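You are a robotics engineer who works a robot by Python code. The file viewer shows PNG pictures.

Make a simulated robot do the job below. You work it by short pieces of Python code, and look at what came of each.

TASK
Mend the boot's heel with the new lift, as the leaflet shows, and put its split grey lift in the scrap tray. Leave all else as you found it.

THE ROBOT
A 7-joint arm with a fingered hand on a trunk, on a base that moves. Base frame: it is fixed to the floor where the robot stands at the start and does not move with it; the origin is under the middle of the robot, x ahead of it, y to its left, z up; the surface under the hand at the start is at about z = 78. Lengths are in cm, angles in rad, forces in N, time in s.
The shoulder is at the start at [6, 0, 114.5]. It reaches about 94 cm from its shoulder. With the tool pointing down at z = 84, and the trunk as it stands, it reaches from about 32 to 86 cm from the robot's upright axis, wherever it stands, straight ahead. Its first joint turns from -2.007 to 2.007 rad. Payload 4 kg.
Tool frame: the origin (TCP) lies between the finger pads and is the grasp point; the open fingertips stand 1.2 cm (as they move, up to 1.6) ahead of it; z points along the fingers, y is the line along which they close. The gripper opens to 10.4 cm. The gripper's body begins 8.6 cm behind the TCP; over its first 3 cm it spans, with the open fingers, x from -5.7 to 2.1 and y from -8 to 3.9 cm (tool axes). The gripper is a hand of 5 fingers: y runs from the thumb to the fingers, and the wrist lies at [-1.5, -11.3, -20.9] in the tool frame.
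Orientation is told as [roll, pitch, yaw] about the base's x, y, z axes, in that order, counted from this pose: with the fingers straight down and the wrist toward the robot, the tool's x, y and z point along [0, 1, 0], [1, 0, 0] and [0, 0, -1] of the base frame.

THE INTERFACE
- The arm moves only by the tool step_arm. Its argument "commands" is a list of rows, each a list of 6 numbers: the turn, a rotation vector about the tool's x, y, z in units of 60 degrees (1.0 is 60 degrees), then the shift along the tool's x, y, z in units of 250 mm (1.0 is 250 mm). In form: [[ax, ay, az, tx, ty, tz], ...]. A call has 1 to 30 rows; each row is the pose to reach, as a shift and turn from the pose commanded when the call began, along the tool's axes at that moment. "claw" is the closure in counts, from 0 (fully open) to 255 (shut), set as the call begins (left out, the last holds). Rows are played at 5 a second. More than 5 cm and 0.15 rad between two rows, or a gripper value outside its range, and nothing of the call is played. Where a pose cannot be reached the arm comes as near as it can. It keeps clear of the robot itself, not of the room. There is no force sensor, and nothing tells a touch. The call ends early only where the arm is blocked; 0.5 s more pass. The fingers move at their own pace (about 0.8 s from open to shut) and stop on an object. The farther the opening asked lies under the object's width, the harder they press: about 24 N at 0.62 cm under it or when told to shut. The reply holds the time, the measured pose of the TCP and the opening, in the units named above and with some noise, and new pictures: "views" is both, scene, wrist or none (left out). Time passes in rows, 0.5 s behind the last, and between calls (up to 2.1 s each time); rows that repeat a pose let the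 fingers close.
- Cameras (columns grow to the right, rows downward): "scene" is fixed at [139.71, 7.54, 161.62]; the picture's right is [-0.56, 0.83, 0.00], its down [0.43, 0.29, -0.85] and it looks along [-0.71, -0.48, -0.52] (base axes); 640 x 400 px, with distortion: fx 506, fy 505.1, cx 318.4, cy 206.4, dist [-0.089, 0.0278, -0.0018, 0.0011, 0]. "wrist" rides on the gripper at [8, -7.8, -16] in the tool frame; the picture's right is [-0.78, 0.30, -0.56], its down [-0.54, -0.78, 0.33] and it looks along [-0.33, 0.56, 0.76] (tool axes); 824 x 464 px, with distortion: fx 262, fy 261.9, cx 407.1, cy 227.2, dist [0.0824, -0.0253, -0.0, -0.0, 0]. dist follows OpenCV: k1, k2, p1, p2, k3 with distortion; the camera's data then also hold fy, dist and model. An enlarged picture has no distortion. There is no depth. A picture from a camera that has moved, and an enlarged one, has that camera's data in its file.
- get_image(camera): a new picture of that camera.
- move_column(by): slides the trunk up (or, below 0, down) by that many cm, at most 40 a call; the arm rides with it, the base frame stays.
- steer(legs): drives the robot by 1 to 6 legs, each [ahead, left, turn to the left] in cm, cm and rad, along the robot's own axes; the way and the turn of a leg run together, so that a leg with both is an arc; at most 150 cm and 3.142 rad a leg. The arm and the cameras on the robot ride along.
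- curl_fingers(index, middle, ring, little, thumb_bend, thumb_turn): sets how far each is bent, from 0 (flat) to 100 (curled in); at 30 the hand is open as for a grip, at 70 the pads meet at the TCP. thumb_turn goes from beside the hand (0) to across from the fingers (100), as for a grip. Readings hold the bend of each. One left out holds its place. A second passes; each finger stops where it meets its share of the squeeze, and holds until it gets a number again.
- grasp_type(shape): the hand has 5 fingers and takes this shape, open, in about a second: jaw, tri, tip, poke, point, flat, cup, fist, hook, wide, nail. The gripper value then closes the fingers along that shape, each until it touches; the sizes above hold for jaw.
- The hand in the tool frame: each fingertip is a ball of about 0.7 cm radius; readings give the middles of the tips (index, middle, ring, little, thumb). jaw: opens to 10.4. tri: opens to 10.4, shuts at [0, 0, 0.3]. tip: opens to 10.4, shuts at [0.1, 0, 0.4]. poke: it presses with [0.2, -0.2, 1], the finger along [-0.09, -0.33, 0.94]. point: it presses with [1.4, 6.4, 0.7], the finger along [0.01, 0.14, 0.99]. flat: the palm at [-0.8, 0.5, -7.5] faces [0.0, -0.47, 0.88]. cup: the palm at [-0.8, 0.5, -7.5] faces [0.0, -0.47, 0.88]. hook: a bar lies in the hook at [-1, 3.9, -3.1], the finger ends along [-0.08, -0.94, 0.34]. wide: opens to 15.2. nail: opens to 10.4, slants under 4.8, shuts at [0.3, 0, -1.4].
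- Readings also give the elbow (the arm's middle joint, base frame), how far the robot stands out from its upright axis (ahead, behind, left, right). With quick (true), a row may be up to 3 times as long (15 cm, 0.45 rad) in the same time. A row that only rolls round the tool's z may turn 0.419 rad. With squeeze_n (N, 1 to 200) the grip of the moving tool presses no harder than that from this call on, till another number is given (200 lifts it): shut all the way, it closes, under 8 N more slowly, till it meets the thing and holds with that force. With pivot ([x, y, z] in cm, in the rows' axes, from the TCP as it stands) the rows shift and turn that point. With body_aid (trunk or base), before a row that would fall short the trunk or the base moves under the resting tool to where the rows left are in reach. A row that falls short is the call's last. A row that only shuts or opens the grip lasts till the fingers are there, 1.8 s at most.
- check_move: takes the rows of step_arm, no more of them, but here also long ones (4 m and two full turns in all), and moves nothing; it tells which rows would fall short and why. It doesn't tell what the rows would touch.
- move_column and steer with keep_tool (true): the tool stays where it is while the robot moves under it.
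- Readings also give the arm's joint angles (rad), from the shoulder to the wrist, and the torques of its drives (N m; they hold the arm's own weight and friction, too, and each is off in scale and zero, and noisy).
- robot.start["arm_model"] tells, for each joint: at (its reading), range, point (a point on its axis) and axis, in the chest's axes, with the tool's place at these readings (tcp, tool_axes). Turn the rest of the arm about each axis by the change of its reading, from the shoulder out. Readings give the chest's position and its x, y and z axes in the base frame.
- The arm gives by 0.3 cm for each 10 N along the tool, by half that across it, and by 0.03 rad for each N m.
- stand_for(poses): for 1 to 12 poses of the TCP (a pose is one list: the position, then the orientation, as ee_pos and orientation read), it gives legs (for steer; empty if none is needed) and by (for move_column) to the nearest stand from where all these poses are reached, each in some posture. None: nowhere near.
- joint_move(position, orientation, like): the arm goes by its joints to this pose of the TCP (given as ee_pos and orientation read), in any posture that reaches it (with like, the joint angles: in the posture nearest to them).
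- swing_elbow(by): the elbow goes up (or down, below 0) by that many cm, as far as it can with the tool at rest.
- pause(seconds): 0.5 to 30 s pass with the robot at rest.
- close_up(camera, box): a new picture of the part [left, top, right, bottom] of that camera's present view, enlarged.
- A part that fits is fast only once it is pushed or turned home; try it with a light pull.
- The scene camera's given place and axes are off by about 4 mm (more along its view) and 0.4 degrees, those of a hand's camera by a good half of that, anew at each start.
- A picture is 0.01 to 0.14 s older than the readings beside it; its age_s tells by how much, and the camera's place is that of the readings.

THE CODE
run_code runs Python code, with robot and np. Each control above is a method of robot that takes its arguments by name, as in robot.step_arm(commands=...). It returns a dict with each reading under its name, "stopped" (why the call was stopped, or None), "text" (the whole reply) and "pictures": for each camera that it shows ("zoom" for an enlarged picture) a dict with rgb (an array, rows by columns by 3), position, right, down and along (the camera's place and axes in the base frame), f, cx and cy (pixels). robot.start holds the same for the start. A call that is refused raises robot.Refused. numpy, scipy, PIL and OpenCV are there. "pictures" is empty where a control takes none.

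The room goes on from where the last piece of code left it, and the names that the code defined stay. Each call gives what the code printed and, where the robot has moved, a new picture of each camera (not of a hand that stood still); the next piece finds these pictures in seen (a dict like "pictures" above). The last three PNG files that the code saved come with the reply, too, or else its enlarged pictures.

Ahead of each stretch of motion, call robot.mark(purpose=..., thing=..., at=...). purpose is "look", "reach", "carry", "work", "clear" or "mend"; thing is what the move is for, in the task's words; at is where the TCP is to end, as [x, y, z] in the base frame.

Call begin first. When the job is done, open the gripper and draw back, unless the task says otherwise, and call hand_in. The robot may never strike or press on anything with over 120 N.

Request:
begin()

```text
The code runs in /workdir/runs/start0.
clock: 0.0
ee_pos: [40.19, -35.38, 114.76]
orientation: [0.001, -0.001, -0.002]
opening: 10.38
shape: jaw
bend: [30.0, 30.0, 30.0, 30.0, 30.0, 97.0]
fingertips: [[0.61, 5.66, 0.33], [-1.04, 5.94, 0.43], [-2.78, 5.9, 0.0], [-4.26, 5.7, -1.85], [0.01, -5.86, 0.25]]
joint angles: [1.241, 0.314, 0.279, 1.623, 0.569, 0.918, -1.276]
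joint torques: [0.35, -13.13, 0.88, -7.93, 0.64, -0.39, 0.0]
elbow: [9.43, -10.18, 147.87]
trunk travel left (down, up): [-72.5, 26.5]
robot x, y, heading: [-0.08, -0.02, -0.002]
stands out: [47.8, 27.6, 27.6, 42.2]
chest position: [0.05, -0.04, 114.49]
chest axes: [[1.0, 0.0, -0.0007], [0.0, 1.0, 0.0005], [0.0007, -0.0005, 1.0]]
at 0 s; pictures: scene, wrist
```

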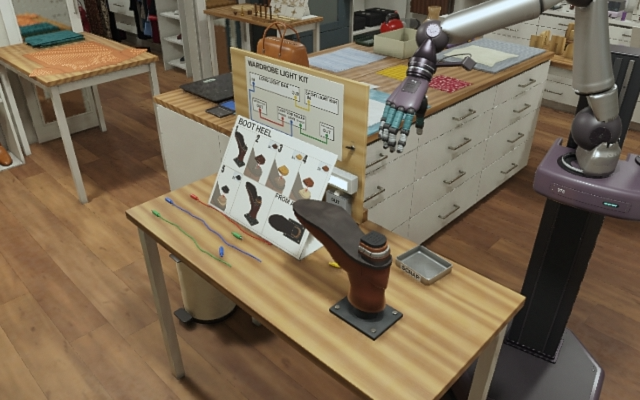

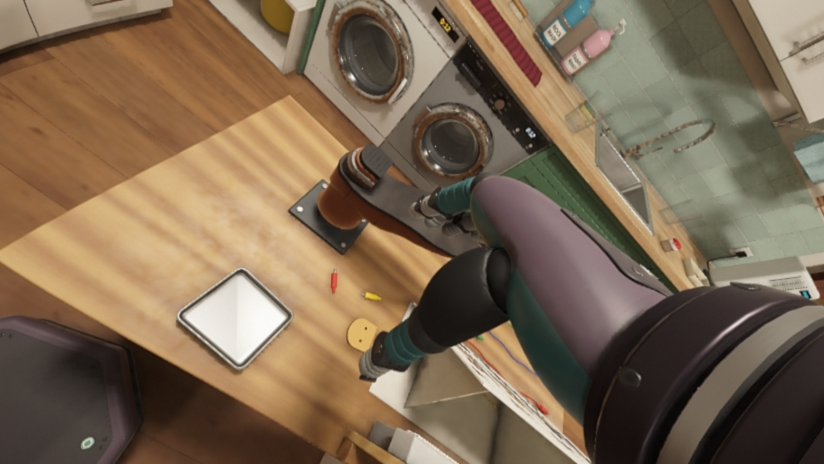

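```python
from PIL import Image
print(robot.start.keys())
print(robot.start['arm_model'])
def save(p,name):
    Image.fromarray(np.asarray(p['rgb']).astype(np.uint8)).save(name)
r=robot.close_up(camera='scene',box=[200,110,345,265]); z1=r['pictures']['zoom']; save(z1,'leaf.png'); print(r['text'])
r=robot.close_up(camera='scene',box=[330,215,420,290]); z2=r['pictures']['zoom']; save(z2,'heel.png')
r=robot.close_up(camera='wrist',box=[310,125,420,215]); z3=r['pictures']['zoom']; save(z3,'heelw.png')
print({k:v for k,v in z3.items() if k!='rgb'}, z3['rgb'].shape)
```

```text
dict_keys(['stopped', 'text', 'clock', 'ee_pos', 'orientation', 'opening', 'shape', 'bend', 'fingertips', 'joint angles', 'joint torques', 'elbow', 'trunk travel left (down, up)', 'robot x, y, heading', 'stands out', 'chest position', 'chest axes', 'pictures', 'arm_model'])
{'at': [1.24145, 0.31329, 0.27943, 1.62333, 0.56968, 0.91769, -1.27531], 'range': [[-1.95477, 1.95477], [-0.31416, 2.70526], [-2.56563, 2.56563], [0.03491, 2.6529], [-2.86234, 2.86234], [-2.00713, 2.00713], [-3.00197, 3.00197]], 'point': [[5.93, 0.05, -9.98], [5.92, 0.06, 0.02], [6.96, -3.0, 10.01], [9.39, -10.14, 33.32], [15.56, -18.65, 29.45], [28.67, -36.73, 21.24], [32.89, -36.73, 15.65]], 'axis': [[0.0007, -0.0005, -1.0], [0.9463, 0.3234, 0.0005], [0.099, -0.2912, 0.9515], [0.8246, 0.5592, 0.0853], [0.551, -0.7598, -0.3451], [0.7635, 0.2921, 0.576], [0.6023, -0.0004, -0.7982]], 'slides': [False, False, False, False, False, False, False], 'tcp': [40.03, -35.24, 0.32], 'tool_axes': [[-0.0006, 1.0, -0.0009], [1.0, 0.0006, 0.0006], [0.0006, -0.0009, -1.0]]}
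2.54 times; it has an f, cx and cy of its own
{'position': array([ 32.4 , -27.31, 130.84]), 'right': array([ 0.2986, -0.7751,  0.5569]), 'down': array([-0.777 , -0.5362, -0.3296]), 'along': array([ 0.5541, -0.3343, -0.7623]), 'f': 1353.7, 'cx': 626.8, 'cy': 522.0, 'age_s': 0.028} (460, 824, 3)
at 0 s; pictures: leaf.png, heel.png, heelw.png
```

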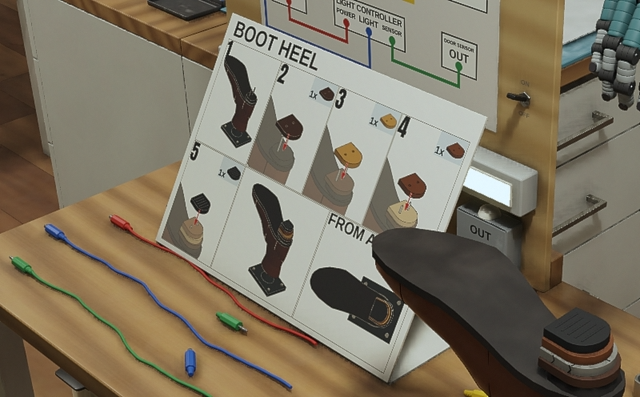

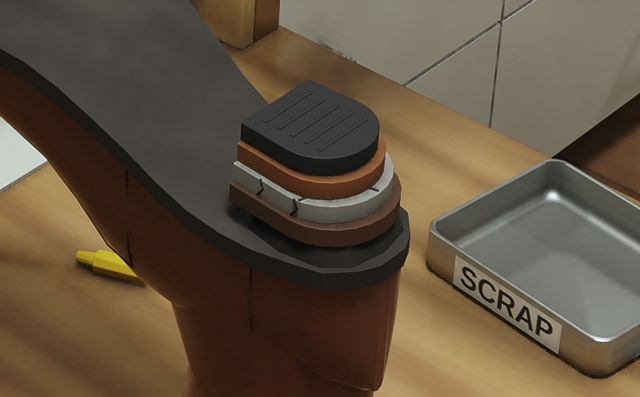

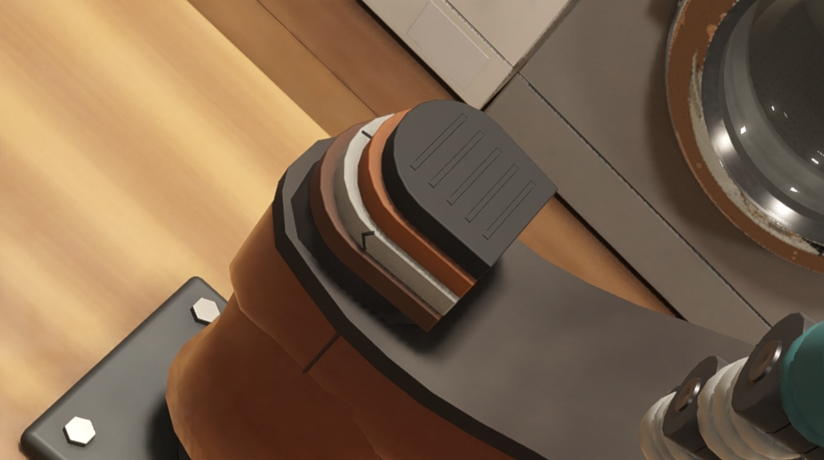

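```python
def zoom(cam,box,name,scale=1):
    r=robot.close_up(camera=cam,box=box); p=r['pictures']['zoom']
    im=Image.fromarray(np.asarray(p['rgb']).astype(np.uint8))
    if scale!=1: im=im.resize((int(im.width*scale),int(im.height*scale)),Image.LANCZOS)
    im.save(name); return p
a=zoom('scene',[215,120,295,195],'l1.png',2)
b=zoom('scene',[265,140,340,215],'l2.png',2)
c=zoom('scene',[205,175,315,255],'l3.png',2)
```

```text
at 0 s; pictures: l1.png, l2.png, l3.png
```

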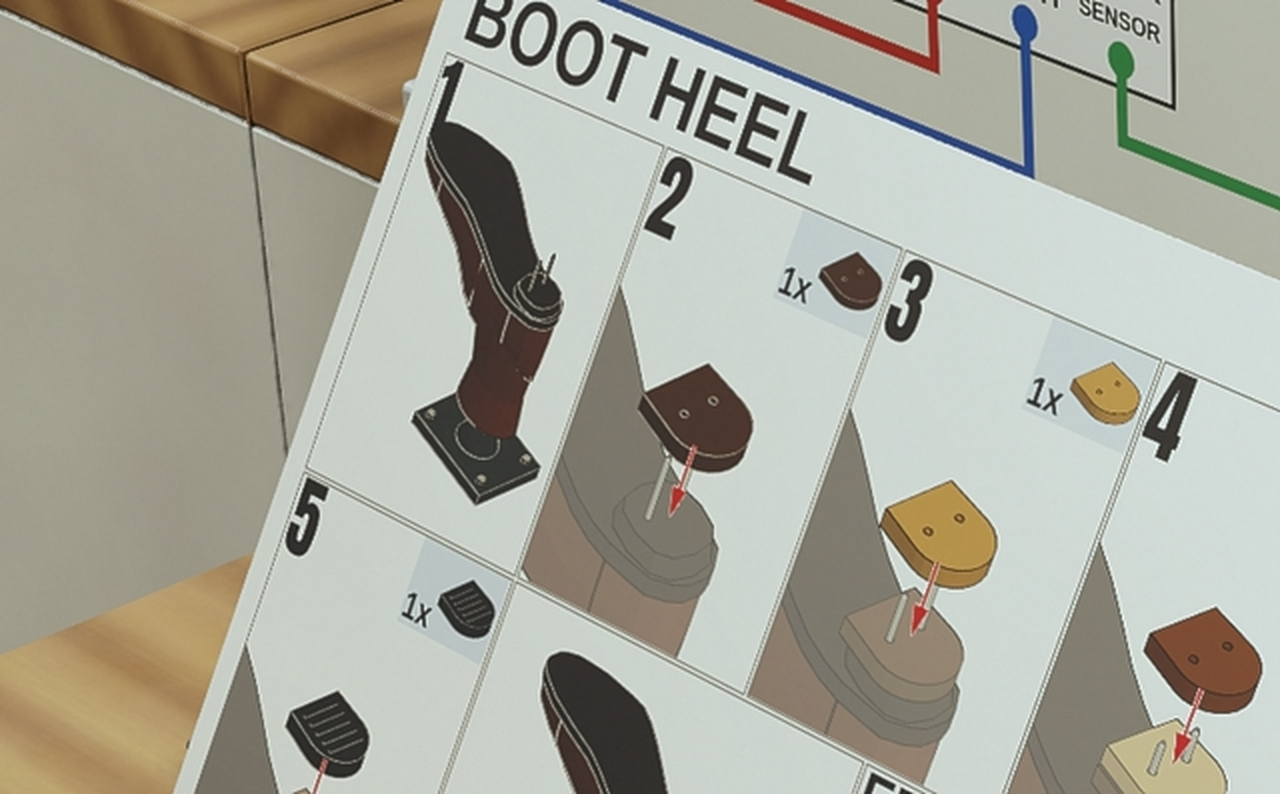

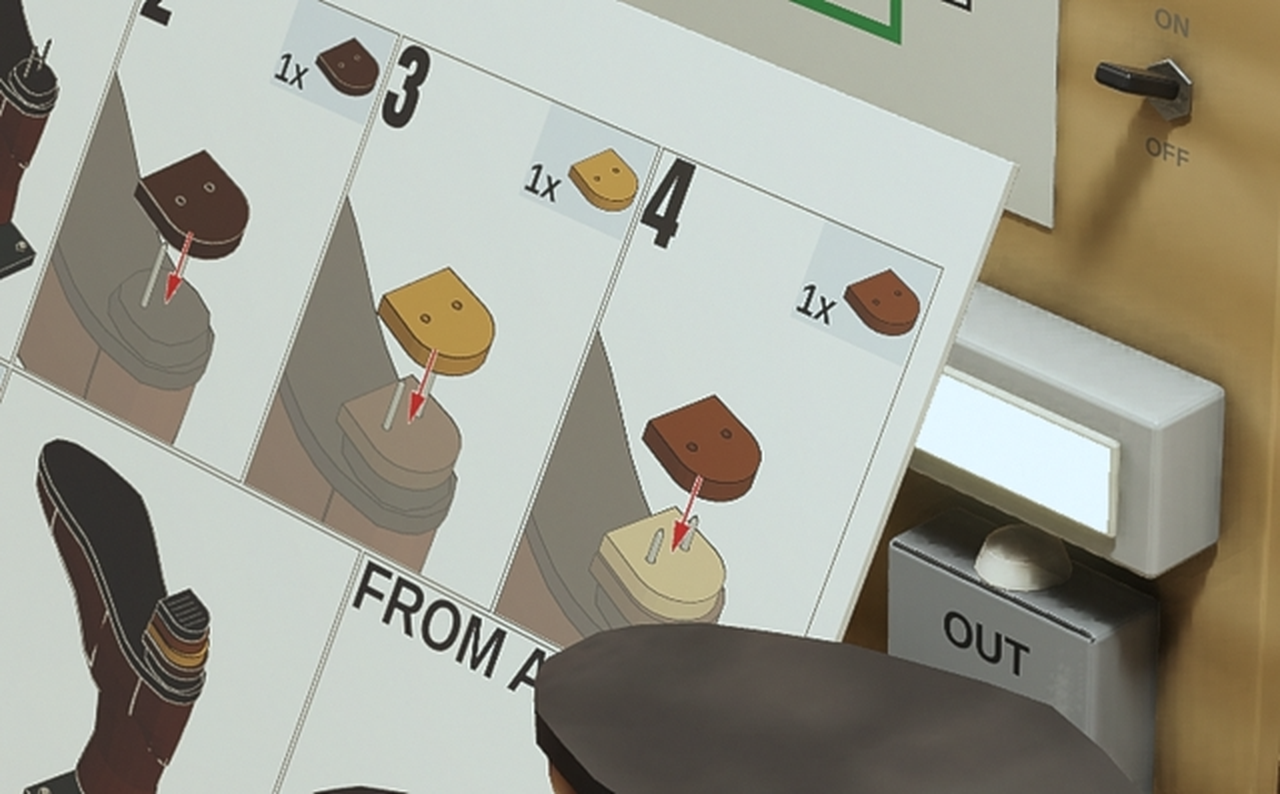

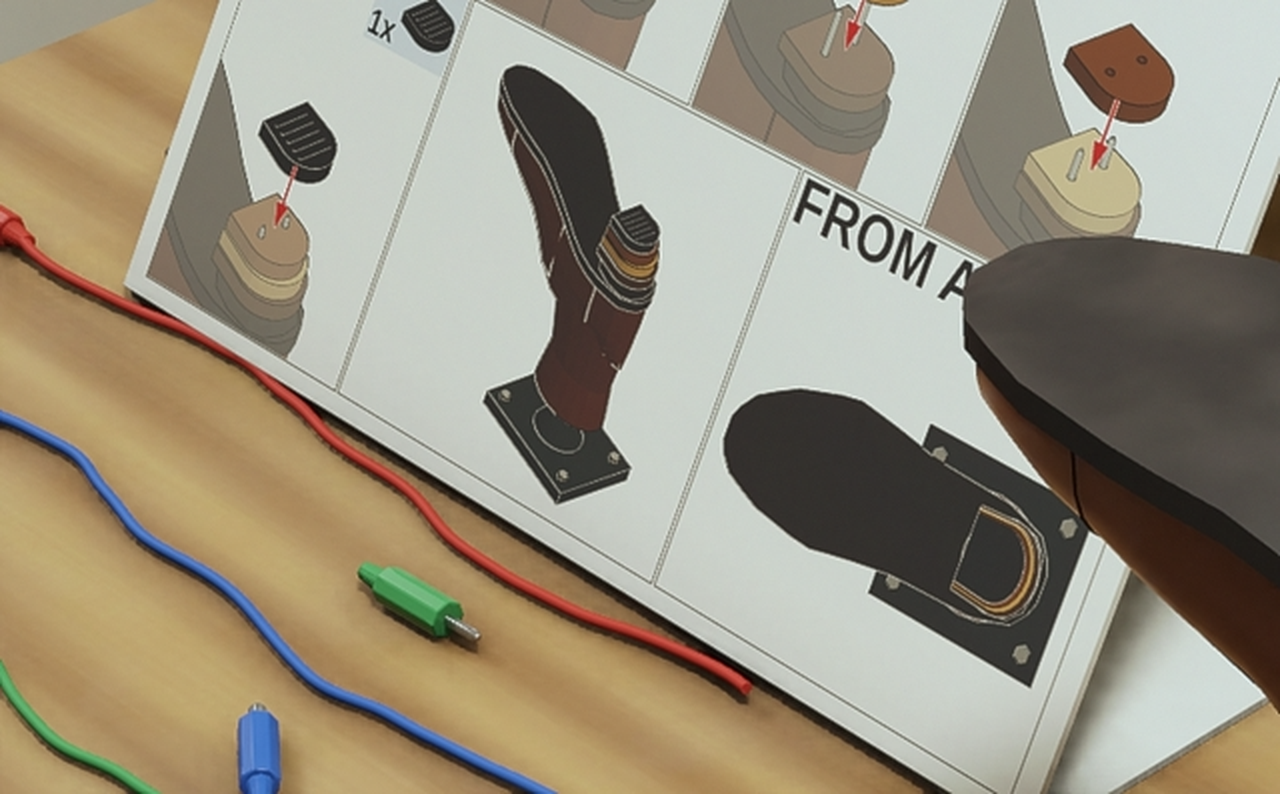

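```python
S0=robot.start['pictures']['scene']; W0=robot.start['pictures']['wrist']
print({k:v for k,v in S0.items() if k!='rgb'}); print({k:v for k,v in W0.items() if k!='rgb'})
wy=zoom('wrist',[320,290,420,380],'wy.png',1.5)
wt=zoom('wrist',[160,250,420,400],'wt.png',1.5)
st=zoom('scene',[290,180,470,350],'st.png',2)
```

```text
{'position': array([139.71,   7.54, 161.62]), 'right': array([-0.5599,  0.8286,  0.    ]), 'down': array([ 0.4346,  0.2937, -0.8514]), 'along': array([-0.7054, -0.4767, -0.5245]), 'f': 506.0, 'cx': 318.4, 'cy': 206.4, 'fy': 505.1, 'dist': array([-0.089 ,  0.0278, -0.0018,  0.0011,  0.    ]), 'model': 'radial', 'age_s': 0.07}
{'position': array([ 32.4 , -27.31, 130.84]), 'right': array([ 0.2986, -0.7751,  0.5569]), 'down': array([-0.777 , -0.5362, -0.3296]), 'along': array([ 0.5541, -0.3343, -0.7623]), 'f': 262.0, 'cx': 407.1, 'cy': 227.2, 'fy': 261.9, 'dist': array([ 0.0824, -0.0253, -0.    , -0.    ,  0.    ]), 'model': 'radial', 'age_s': 0.028}
at 0 s; pictures: wy.png, wt.png, st.png
```

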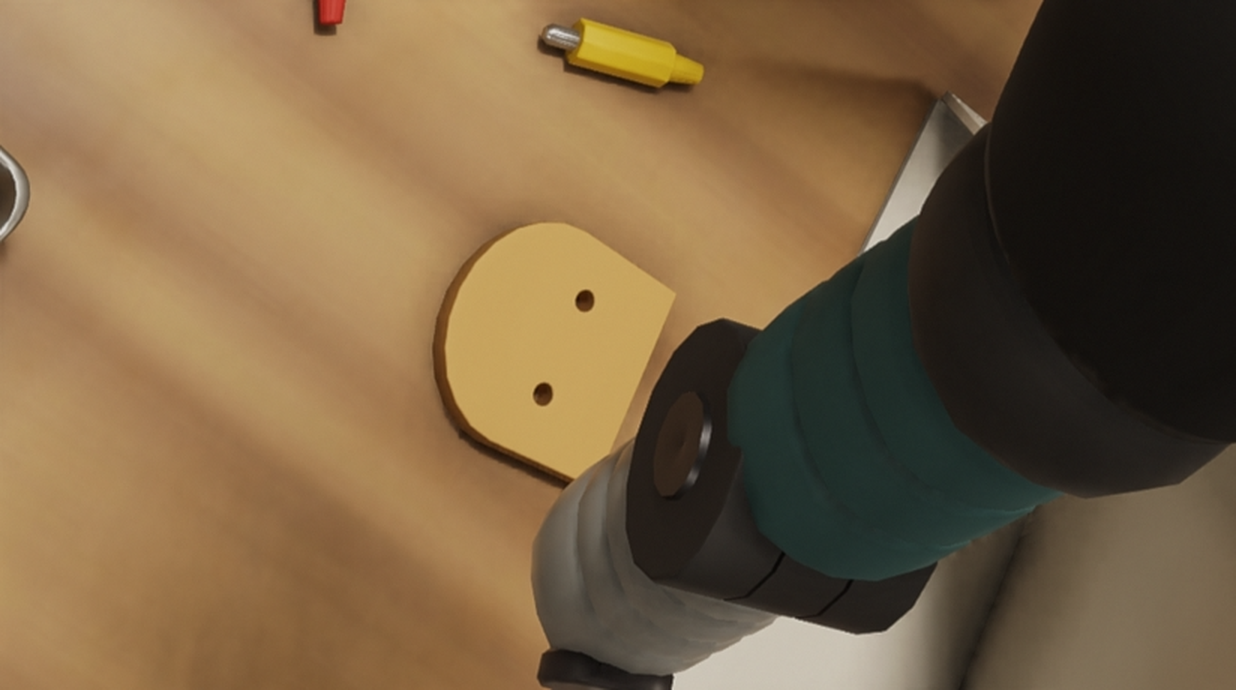

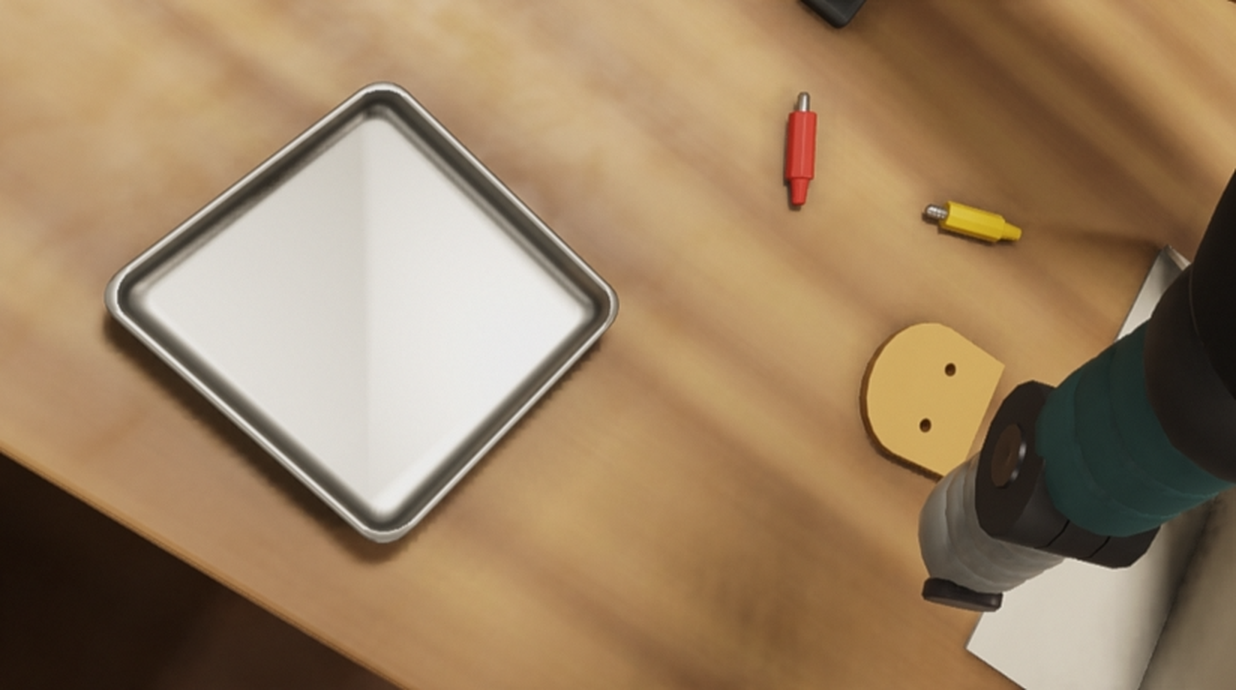

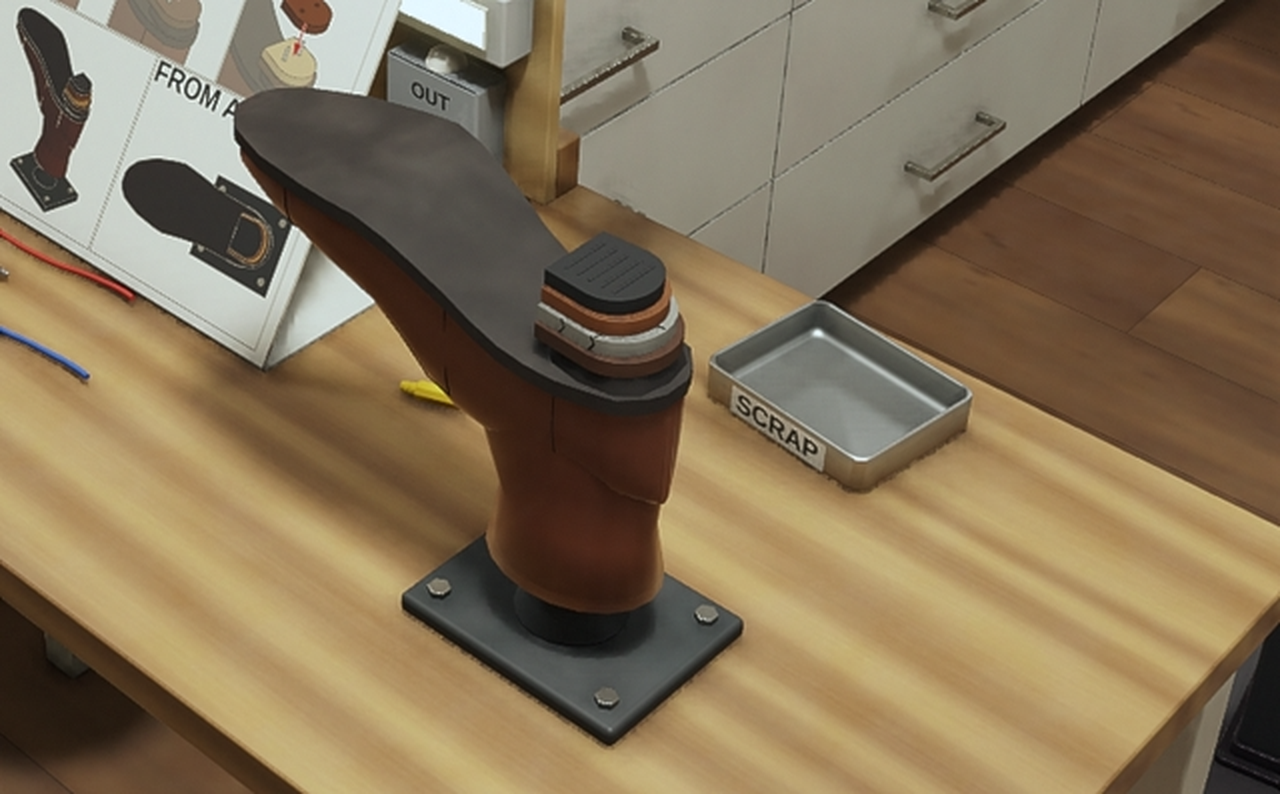

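```python
import cv2
from scipy.spatial.transform import Rotation as Rot
from scipy.optimize import least_squares
def ray(p,uv,scale=1):
    u,v=(np.array(uv,float)+0.5)/scale-0.5
    if 'dist' in p and p['dist'] is not None:
        K=np.array([[p['f'],0,p['cx']],[0,p.get('fy',p['f']),p['cy']],[0,0,1]])
        x,y=cv2.undistortPoints(np.array([[[u,v]]],float),K,np.array(p['dist'],float))[0,0]
    else:
        x,y=(u-p['cx'])/p['f'],(v-p['cy'])/p['f']
    d=x*p['right']+y*p['down']+p['along']; return np.array(p['position'],float),d/np.linalg.norm(d)
def proj(p,P,scale=1):
    P=np.atleast_2d(P)-p['position']; c=np.stack([P@p['right'],P@p['down'],P@p['along']],1)
    if 'dist' in p and p['dist'] is not None:
        K=np.array([[p['f'],0,p['cx']],[0,p.get('fy',p['f']),p['cy']],[0,0,1]])
        uv=cv2.projectPoints(c,np.zeros(3),np.zeros(3),K,np.array(p['dist'],float))[0][:,0]
    else: uv=c[:,:2]/c[:,2:]*p['f']+[p['cx'],p['cy']]
    return (uv+0.5)*scale-0.5
def onz(p,uv,z,scale=1):
    o,d=ray(p,uv,scale); return o+d*(z-o[2])/d[2]
def tri(*rays):
    A=np.zeros((3,3));b=np.zeros(3)
    for o,d in rays:
        M=np.eye(3)-np.outer(d,d);A+=M;b+=M@o
    P=np.linalg.solve(A,b)
    return P,[round(float(np.linalg.norm(np.cross(P-o,d))),3) for o,d in rays]
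np.set_printoptions(precision=3,suppress=True,linewidth=150)
hs=zoom('scene',[345,222,405,278],'hs.png',2)
hw=zoom('wrist',[335,135,400,195],'hw.png',2)
print({k:v for k,v in hs.items() if k!='rgb'});print({k:v for k,v in hw.items() if k!='rgb'})
```

```text
{'position': array([139.71,   7.54, 161.62]), 'right': array([-0.56 ,  0.829,  0.   ]), 'down': array([ 0.435,  0.294, -0.851]), 'along': array([-0.705, -0.477, -0.524]), 'f': 3552.3, 'cx': -78.7, 'cy': -109.6, 'age_s': 0.07}
{'position': array([ 32.4 , -27.31, 130.84]), 'right': array([ 0.299, -0.775,  0.557]), 'down': array([-0.777, -0.536, -0.33 ]), 'along': array([ 0.554, -0.334, -0.762]), 'f': 2028.5, 'cx': 716.3, 'cy': 707.2, 'age_s': 0.028}
at 0 s; pictures: hs.png, hw.png
```

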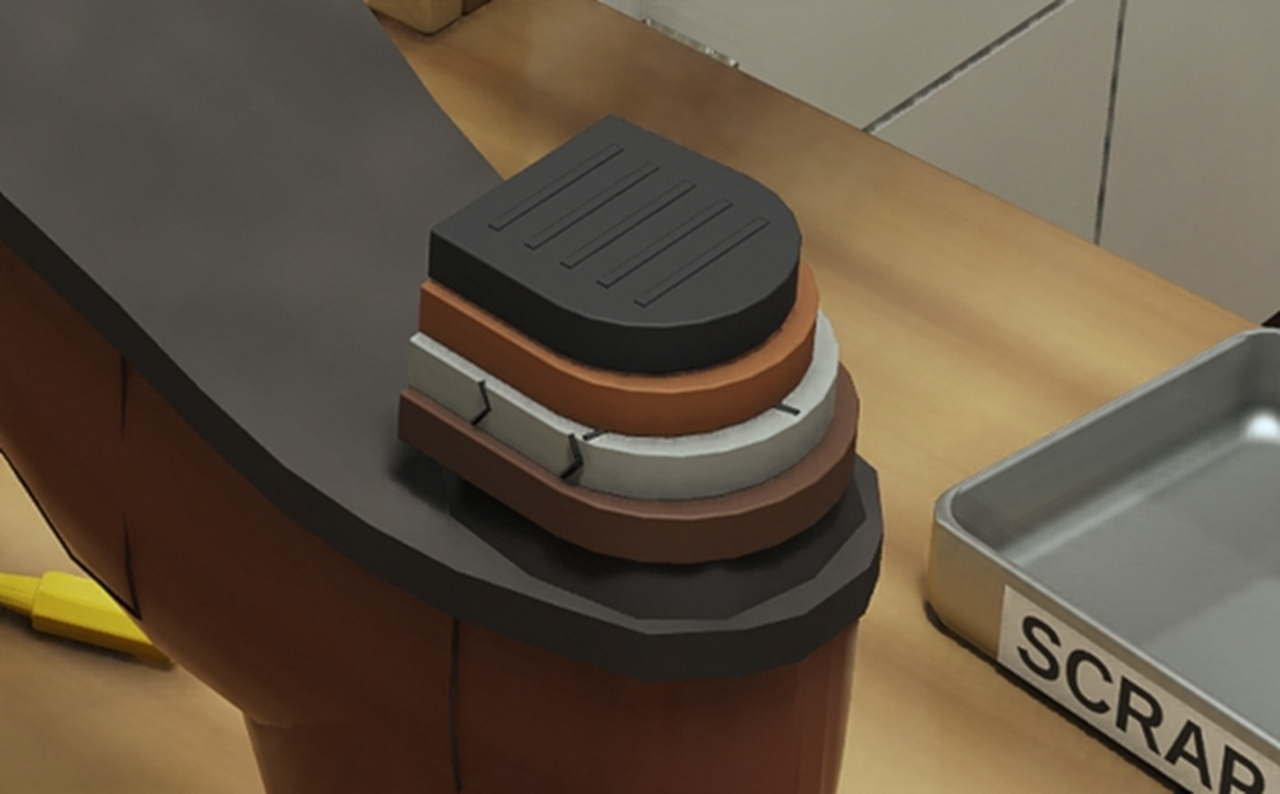

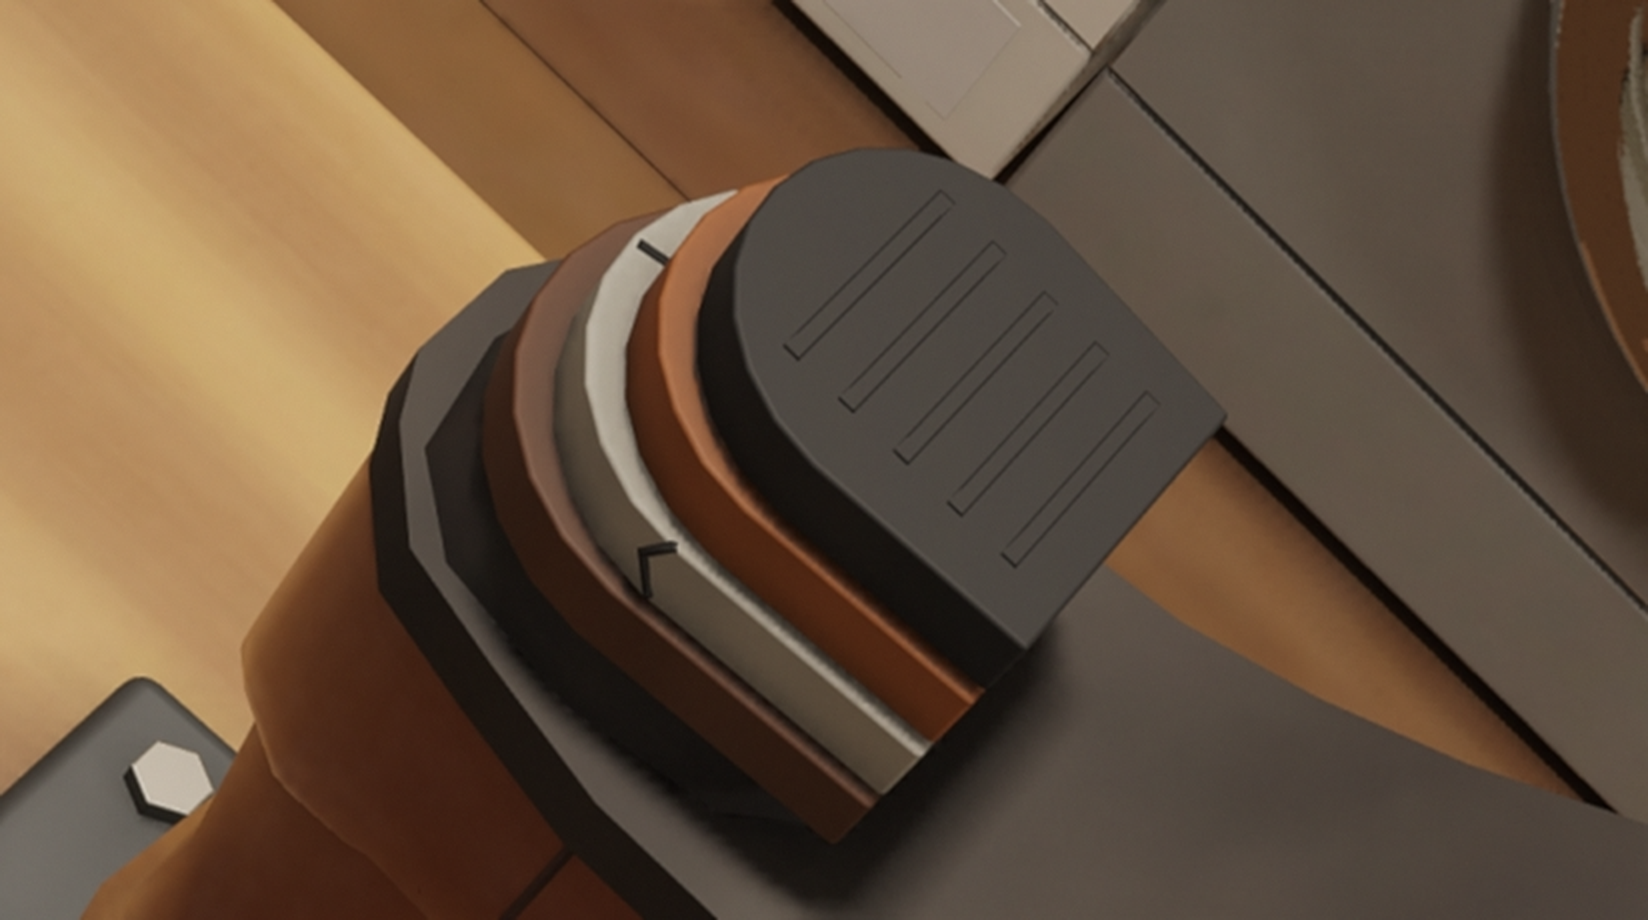

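```python
A,e=tri(ray(hs,(431,232),2),ray(hw,(1226,415),2));print('A',A,e)
B,e=tri(ray(hs,(611,115),2),ray(hw,(1026,646),2));print('B',B,e,np.linalg.norm(A-B))
G1,e=tri(ray(hs,(643,307),2),ray(hw,(940,192),2));print('g',G1,e)
G2,e=tri(ray(hs,(768,222),2),ray(hw,(784,346),2));print('g',G2,e)
G3,e=tri(ray(hs,(488,227),2),ray(hw,(1159,402),2));print('g',G3,e)
G4,e=tri(ray(hs,(613,144),2),ray(hw,(1015,567),2));print('g',G4,e)
G5,e=tri(ray(hs,(799,413),2),ray(hw,(640,243),2));print('crack',G5,e)
# bolts
print(tri(ray(st,(706,613),2),ray(z3,(80,430))))
print(tri(ray(st,(606,696),2),ray(z3,(205,310))))
# tray corners
for uv in [(107,300),(383,82),(618,303),(385,541)]: print('tray',onz(wt,uv,80.5,1.5))
for uv in [(710,360),(820,300),(972,398),(860,462)]: print('trayS',onz(st,uv,80.5,2))
print('plug',tri(ray(st,(402,385),2),ray(wy,(703,73),1.5)))
for z in (78,79):
  print(z,[onz(wy,uv,z,1.5) for uv in [(585,300),(543,394),(676,294),(447,345)]])
print('redplug',onz(wt,(803,95),78.5,1.5),onz(wt,(797,207),78.5,1.5))
print('yplug',onz(wt,(925,212),78.5,1.5),onz(wt,(1020,233),78.5,1.5))
print('leaflet',onz(wt,(1168,246),78,1.5),onz(wt,(967,650),78,1.5),onz(st,(265,368),78,2))
for uv in [(125,212),(525,297),(414,244)]: print('table',onz(S0,uv,78))
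for uv in [(290,96),(0,255),(330,457)]: print('tableW',onz(W0,uv,78))
```

```text
A [ 63.286 -33.898 100.65 ] [0.332, 0.332]
B [ 59.072 -33.176 100.631] [0.33, 0.33] 4.276077540164109
g [ 63.292 -30.283 100.685] [0.277, 0.277]
g [ 60.336 -29.777 100.662] [0.268, 0.268]
g [ 62.784 -33.209 100.707] [0.323, 0.323]
g [ 59.798 -32.726 100.669] [0.309, 0.309]
crack [ 62.021 -28.223  98.8  ] [0.251, 0.251]
(array([ 58.233, -26.327,  79.465]), [0.181, 0.181])
(array([ 66.127, -27.675,  79.579]), [0.154, 0.154])
tray [ 34.328 -22.017  80.5  ]
tray [ 43.519 -24.604  80.5  ]
tray [ 40.255 -35.549  80.5  ]
tray [ 31.092 -32.769  80.5  ]
trayS [ 40.631 -34.815  80.5  ]
trayS [ 31.747 -32.041  80.5  ]
trayS [ 35.572 -21.134  80.5  ]
trayS [ 44.204 -24.079  80.5  ]
plug (array([ 50.278, -49.979,  78.681]), [0.506, 0.506])
78 [array([ 43.855, -49.984,  78.   ]), array([ 41.373, -49.844,  78.   ]), array([ 45.018, -52.401,  78.   ]), array([ 41.45 , -46.924,  78.   ])]
79 [array([ 43.638, -49.555,  79.   ]), array([ 41.203, -49.418,  79.   ]), array([ 44.779, -51.926,  79.   ]), array([ 41.278, -46.553,  79.   ])]
redplug [ 51.22  -38.497  78.5  ] [ 46.851 -40.477  78.5  ]
yplug [ 49.252 -45.83   78.5  ] [ 50.505 -50.551  78.5  ]
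leaflet [ 53.773 -58.692  78.   ] [ 34.374 -55.218  78.   ] [ 52.858 -57.366  78.   ]
table [  64.066 -116.808   78.   ]
table [34.183 -2.181 78.   ]
table [ 28.954 -34.781  78.   ]
tableW [ 82.654 -10.863  78.   ]
tableW [33.665 -2.779 78.   ]
tableW [ 24.449 -52.326  78.   ]
at 0 s; pictures: none, as the robot has not moved
```

```python
s1=zoom('scene',[290,55,450,260],'s1.png',2)
w1=zoom('wrist',[290,280,620,464],'w1.png',1.5)
s2=zoom('scene',[365,90,435,160],'s2.png',2)
```

```text
at 0 s; pictures: s1.png, w1.png, s2.png
```

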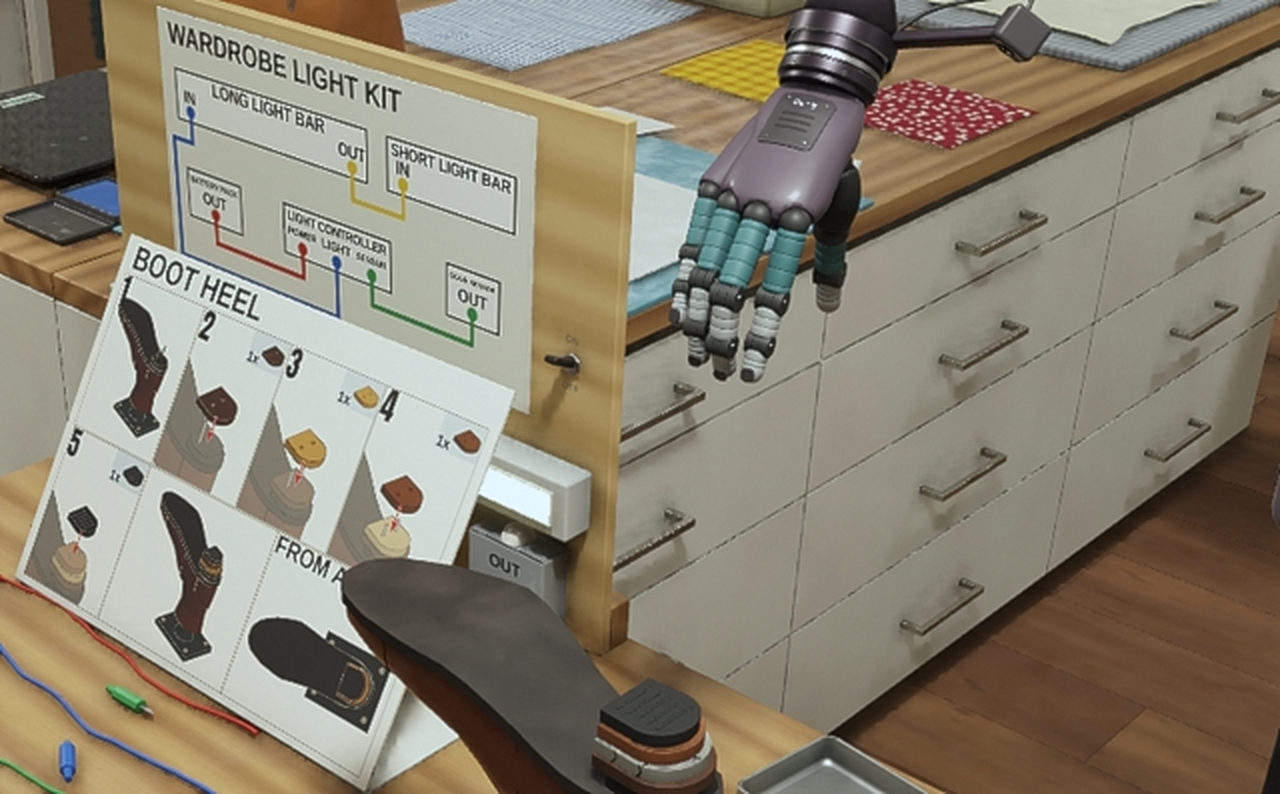

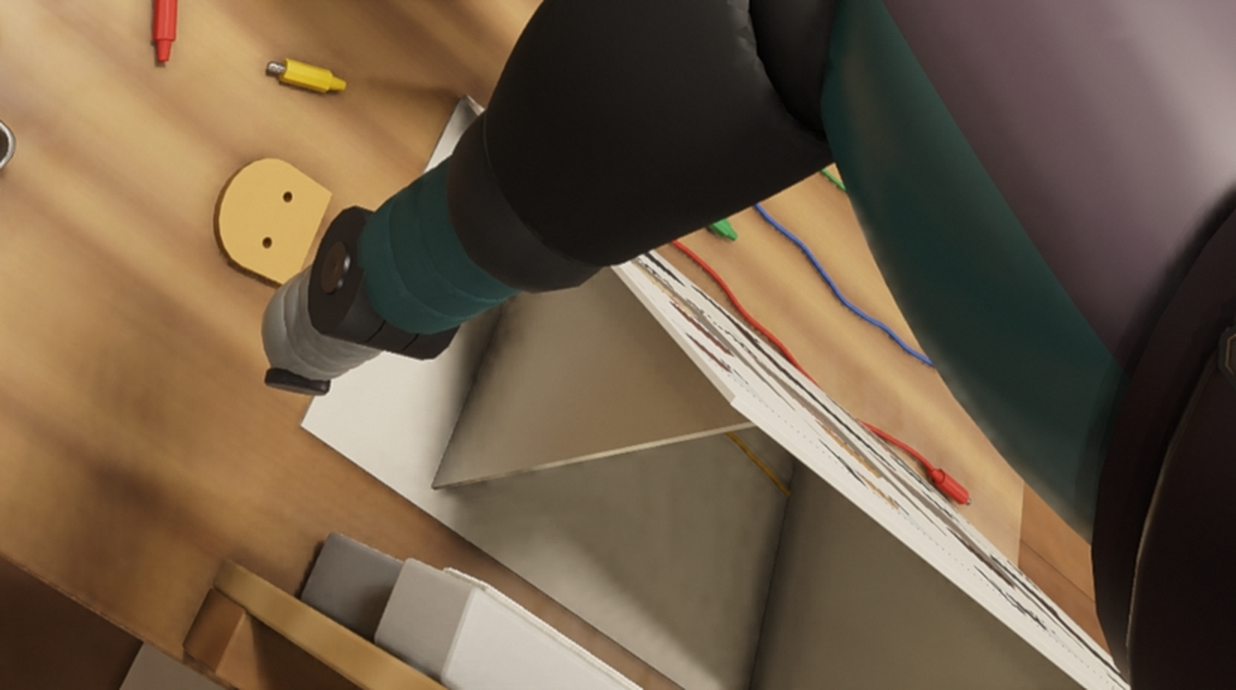

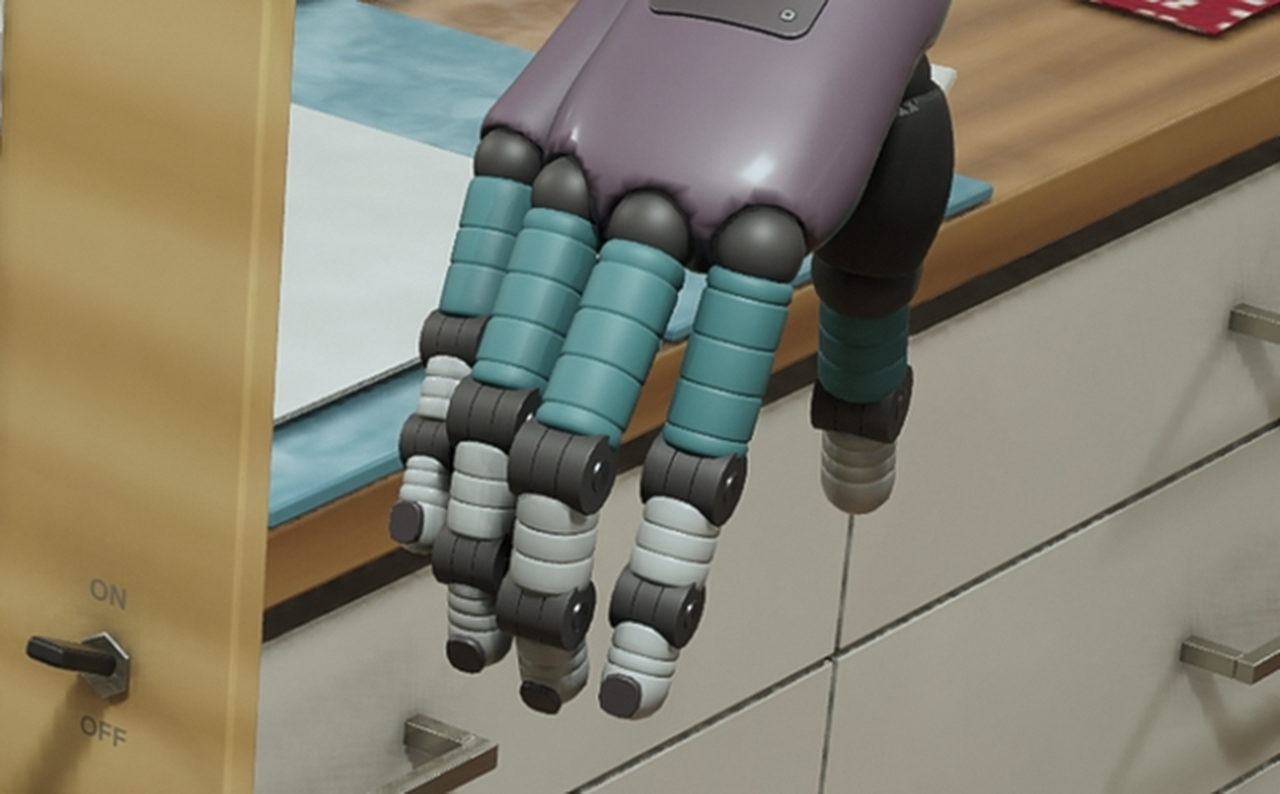

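```python
print('leaf top',tri(ray(s1,(514,391),2),ray(w1,(735,402),1.5)))
print('leaf foot',tri(ray(s1,(366,790),2),ray(w1,(467,97),1.5)))
bf=onz(s1,(603,655),78,2);print('board foot',bf,onz(w1,(224,560),78,1.5))
o,d=ray(s1,(630,122),2)
t=np.dot(bf[:2]-o[:2],d[:2])/np.dot(d[:2],d[:2]);print('board top',o+t*d)
print('light',tri(ray(s1,(590,472),2),ray(w1,(408,560),1.5)))
print('toe',onz(s1,(345,580),98,2),onz(s1,(345,580),101,2))
# hand tips as seen by scene
R0=np.array([[0,1,0],[1,0,0],[0,0,-1]],float).T
def RR(o): return Rot.from_euler('xyz',o).as_matrix()@R0
st0=robot.start
T=np.array(st0['ee_pos'])+np.array(st0['fingertips'])@RR(st0['orientation']).T
print(proj(s2,T,2))
print(proj(w1,T,1.5))
```

```text
leaf top (array([ 38.454, -55.266, 104.449]), [0.572, 0.572])
leaf foot (array([ 53.242, -57.718,  78.693]), [0.559, 0.559])
board foot [ 28.551 -52.314  78.   ] [ 28.372 -53.624  78.   ]
board top [ 28.587 -52.381 120.495]
light (array([ 31.334, -52.286,  95.081]), [0.431, 0.431])
toe [ 56.838 -55.746  98.   ] [ 60.746 -52.761 101.   ]
[[613.285 649.814]
 [530.986 639.555]
 [454.984 598.287]
 [399.623 491.71 ]
 [834.003 448.258]]
[[ 475.961 -237.341]
 [ 531.92  -205.062]
 [ 599.11  -169.213]
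 [ 701.792 -152.683]
 [ 302.771  322.593]]
at 0 s; pictures: none, as the robot has not moved
```

```python
# outline of black top in scene zoom
def loc(P,O,ang):
    c,s=np.cos(ang),np.sin(ang);d=np.array(P)[...,:2]-O[:2]
    return np.stack([d[...,0]*c+d[...,1]*s,-d[...,0]*s+d[...,1]*c],-1)
for nm,p,pa,pb,pts in [('scene',hs,(431,232),(611,115),[(567,313),(597,322),(640,326),(690,324),(735,313),(772,294),(795,268),(802,238),(793,210),(769,186)]),
                       ('wrist',hw,(1226,415),(1026,646),[(1047,220),(1000,181),(950,156),(895,148),(845,152),(790,176),(745,228),(733,295),(745,365),(778,425),(820,468)])]:
    a=onz(p,pa,100.65,2);b=onz(p,pb,100.65,2);O=(a+b)/2;ang=np.arctan2(*(a-b)[1::-1])
    print(nm,O,ang,np.linalg.norm(a-b));print(loc([onz(p,q,100.65,2) for q in pts],O,ang).T)
# corner heights on scene side
a=onz(hs,(431,232),100.65,2);b=onz(hs,(611,115),100.65,2);u=(a-b)/np.linalg.norm(a-b);n=np.array([-u[1],u[0],0])
for q in [(429,277),(421,286),(419,332),(411,338),(408,386),(400,392),(398,438)]:
    o,d=ray(hs,q,2);t=np.dot(a-o,n)/np.dot(d,n);P=o+t*d;print(q,P,np.dot(P-a,u))
CMD={'p':np.array(st0['ee_pos'],float),'R':RR(st0['orientation'])}
def rows_to(way,cmd=None):
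    cmd=cmd or CMD;out=[]
    for p,R in way:
        rv=Rot.from_matrix(cmd['R'].T@R).as_rotvec()/(np.pi/3);t=cmd['R'].T@(np.array(p)-cmd['p'])/25
        out.append([float(x) for x in (*rv,*t)])
    return out
YH=-np.pi/2-0.17
for P,y in [((61.5,-31.3,101),YH),((55,-16,79),YH),((42.5,-49.7,79),-np.pi/2-0.05),((37.5,-28.5,81),-np.pi/2-0.29)]:
    print(robot.check_move(commands=rows_to([((61.5,-31.3,106),RR([0,0,YH])),((P[0],P[1],106),RR([0,0,y])),(P,RR([0,0,y]))]))['text'])
```

```text
scene [ 61.289 -33.147 100.65 ] -0.1709977388397774 4.263034814736087
[[ 2.33   2.201  1.845  1.302  0.632 -0.12  -0.876 -1.558 -2.042 -2.292]
 [ 2.742  3.198  3.711  4.205  4.51   4.61   4.454  4.063  3.527  2.887]]
wrist [ 61.35  -33.863 100.65 ] -0.1698436097387629 4.318356263336373
[[ 2.348  2.268  2.011  1.53   0.987  0.206 -0.733 -1.489 -2.043 -2.31  -2.338]
 [ 2.675  3.282  3.805  4.235  4.541  4.736  4.671  4.297  3.754  3.145  2.585]]
(429, 277) [ 63.381 -33.509  99.826] -0.00931666219955621
(421, 286) [ 63.559 -33.539  99.755] 0.17136255812486734
(419, 332) [ 63.549 -33.538  98.905] 0.1614649444310053
(411, 338) [ 63.731 -33.569  98.892] 0.3464011073927902
(408, 386) [ 63.743 -33.571  98.01 ] 0.35885334043217687
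(400, 392) [ 63.926 -33.603  97.997] 0.5441969051885496
(398, 438) [ 63.918 -33.601  97.134] 0.5358375382891385
every row is in reach
fingertips at the last pose, as now bent (base frame): [[61.0, -37.0, 100.7], [59.3, -36.8, 100.6], [57.7, -36.5, 101.0], [56.2, -36.1, 102.9], [62.4, -25.4, 100.8]]
every row is in reach
fingertips at the last pose, as now bent (base frame): [[54.5, -21.8, 78.7], [52.8, -21.6, 78.6], [51.1, -21.3, 79.0], [49.7, -20.8, 80.9], [55.8, -10.1, 78.8]]
every row is in reach
fingertips at the last pose, as now bent (base frame): [[42.7, -55.5, 78.7], [41.0, -55.5, 78.6], [39.3, -55.4, 79.0], [37.9, -55.1, 80.9], [42.7, -43.8, 78.8]]
every row is in reach
fingertips at the last pose, as now bent (base frame): [[36.3, -34.2, 80.7], [34.6, -33.8, 80.6], [33.0, -33.3, 81.0], [31.6, -32.7, 82.9], [39.0, -22.8, 80.8]]
at 0 s; pictures: scene, wrist
```

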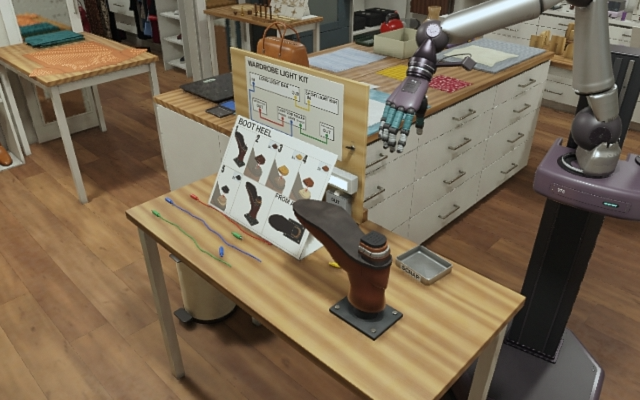

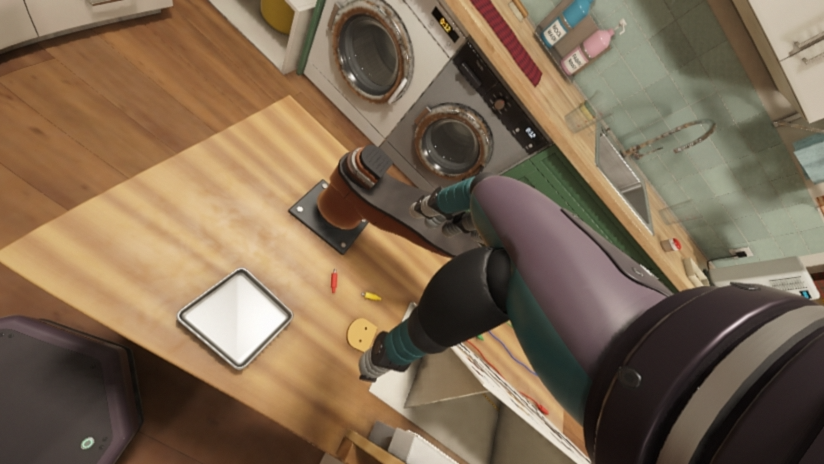

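```python
from scipy.spatial.transform import Slerp
LOG=[]
def show(r):
    print({k:r[k] for k in ('clock','ee_pos','orientation','opening','stopped')}); print(' tips',r['fingertips'],'bend',r['bend']); print(' q',r['joint angles'],'tau',r['joint torques'])
    print(' cmd',CMD['p'],Rot.from_matrix(CMD['R']@R0.T).as_euler('xyz'))
def play(way,**kw):
    global last
    r=robot.step_arm(commands=rows_to(way),**kw)
    CMD['p']=np.array(way[-1][0],float);CMD['R']=way[-1][1];last=r;LOG.append((CMD['p'].copy(),CMD['R'].copy(),r))
    show(r)
    if r['stopped']: print(r['text'])
    return r
def smooth(n):
    t=np.arange(1,n+1)/n; return t*t*(3-2*t)
def line(p,R=None,n=5,ease=True,frm=None):
    p0,Ra=frm or (CMD['p'],CMD['R']); R=Ra if R is None else R
    sl=Slerp([0,1],Rot.from_matrix([Ra,R]))
    ss=smooth(n) if ease else np.arange(1,n+1)/n
    return [(p0+(np.array(p)-p0)*s,sl(min(s,1)).as_matrix()) for s in ss]
def bez(ctrl,R=None,n=15,rs=(0,1),frm=None):
    from math import comb
    p0,Ra=frm or (CMD['p'],CMD['R']); R=Ra if R is None else R
    C=np.array([p0]+list(ctrl),float);m=len(C)-1
    tt=np.linspace(0,1,400);Pp=sum(comb(m,i)*((tt**i)*((1-tt)**(m-i)))[:,None]*C[i] for i in range(m+1))
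    L=np.r_[0,np.cumsum(np.linalg.norm(np.diff(Pp,axis=0),axis=1))];L/=L[-1]
    sl=Slerp([0,1],Rot.from_matrix([Ra,R]));out=[]
    for s in smooth(n):
        out.append((np.array([np.interp(s,L,Pp[:,k]) for k in range(3)]),sl(np.clip((s-rs[0])/(rs[1]-rs[0]),0,1)).as_matrix()))
    return out
def claw(w): return int(round(255*(1-w/10.4)))
RH=RR([0,0,YH])
robot.mark(purpose='reach',thing='black top lift of the heel',at=[61.7,-31.2,104.5])
r=robot.grasp_type(shape='tri');show(r)
r=play(bez([(55,-32,114),(61.7,-31.2,110),(61.7,-31.2,104.5)],RH,n=19),claw=claw(6.4))
```

```text
{'clock': 0.9, 'ee_pos': [40.21, -35.35, 114.81], 'orientation': [0.001, 0.001, -0.002], 'opening': 10.22, 'stopped': None}
 tips [[0.97, 5.75, 0.31], [-0.96, 5.89, 0.42], [-2.46, -0.76, -5.01], [-3.53, -0.97, -5.55], [0.01, -5.86, 0.25]] bend [31.0, 30.0, 92.0, 92.0, 30.0, 97.0]
 q [1.241, 0.312, 0.279, 1.623, 0.569, 0.918, -1.272] tau [0.32, -12.98, 0.6, -7.88, 0.62, -0.36, -0.02]
 cmd [ 40.19 -35.38 114.76] [ 0.001 -0.001 -0.002]
{'clock': 6.0, 'ee_pos': [61.56, -30.94, 104.39], 'orientation': [-0.001, -0.002, -1.738], 'opening': 6.39, 'stopped': None}
 tips [[0.84, 3.93, 0.42], [-0.83, 3.84, 0.37], [-2.53, -0.64, -5.49], [-3.57, -0.84, -6.18], [-0.04, -3.92, 0.31]] bend [45.0, 45.0, 95.0, 96.0, 46.0, 99.0]
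 q [0.058, 0.909, -0.559, 1.08, -0.222, 1.087, 1.438] tau [0.01, -21.52, -3.6, -6.81, -0.82, -0.28, 0.03]
 cmd [ 61.7 -31.2 104.5] [ 0.     0.    -1.741]
at 6 s; pictures: scene, wrist
```

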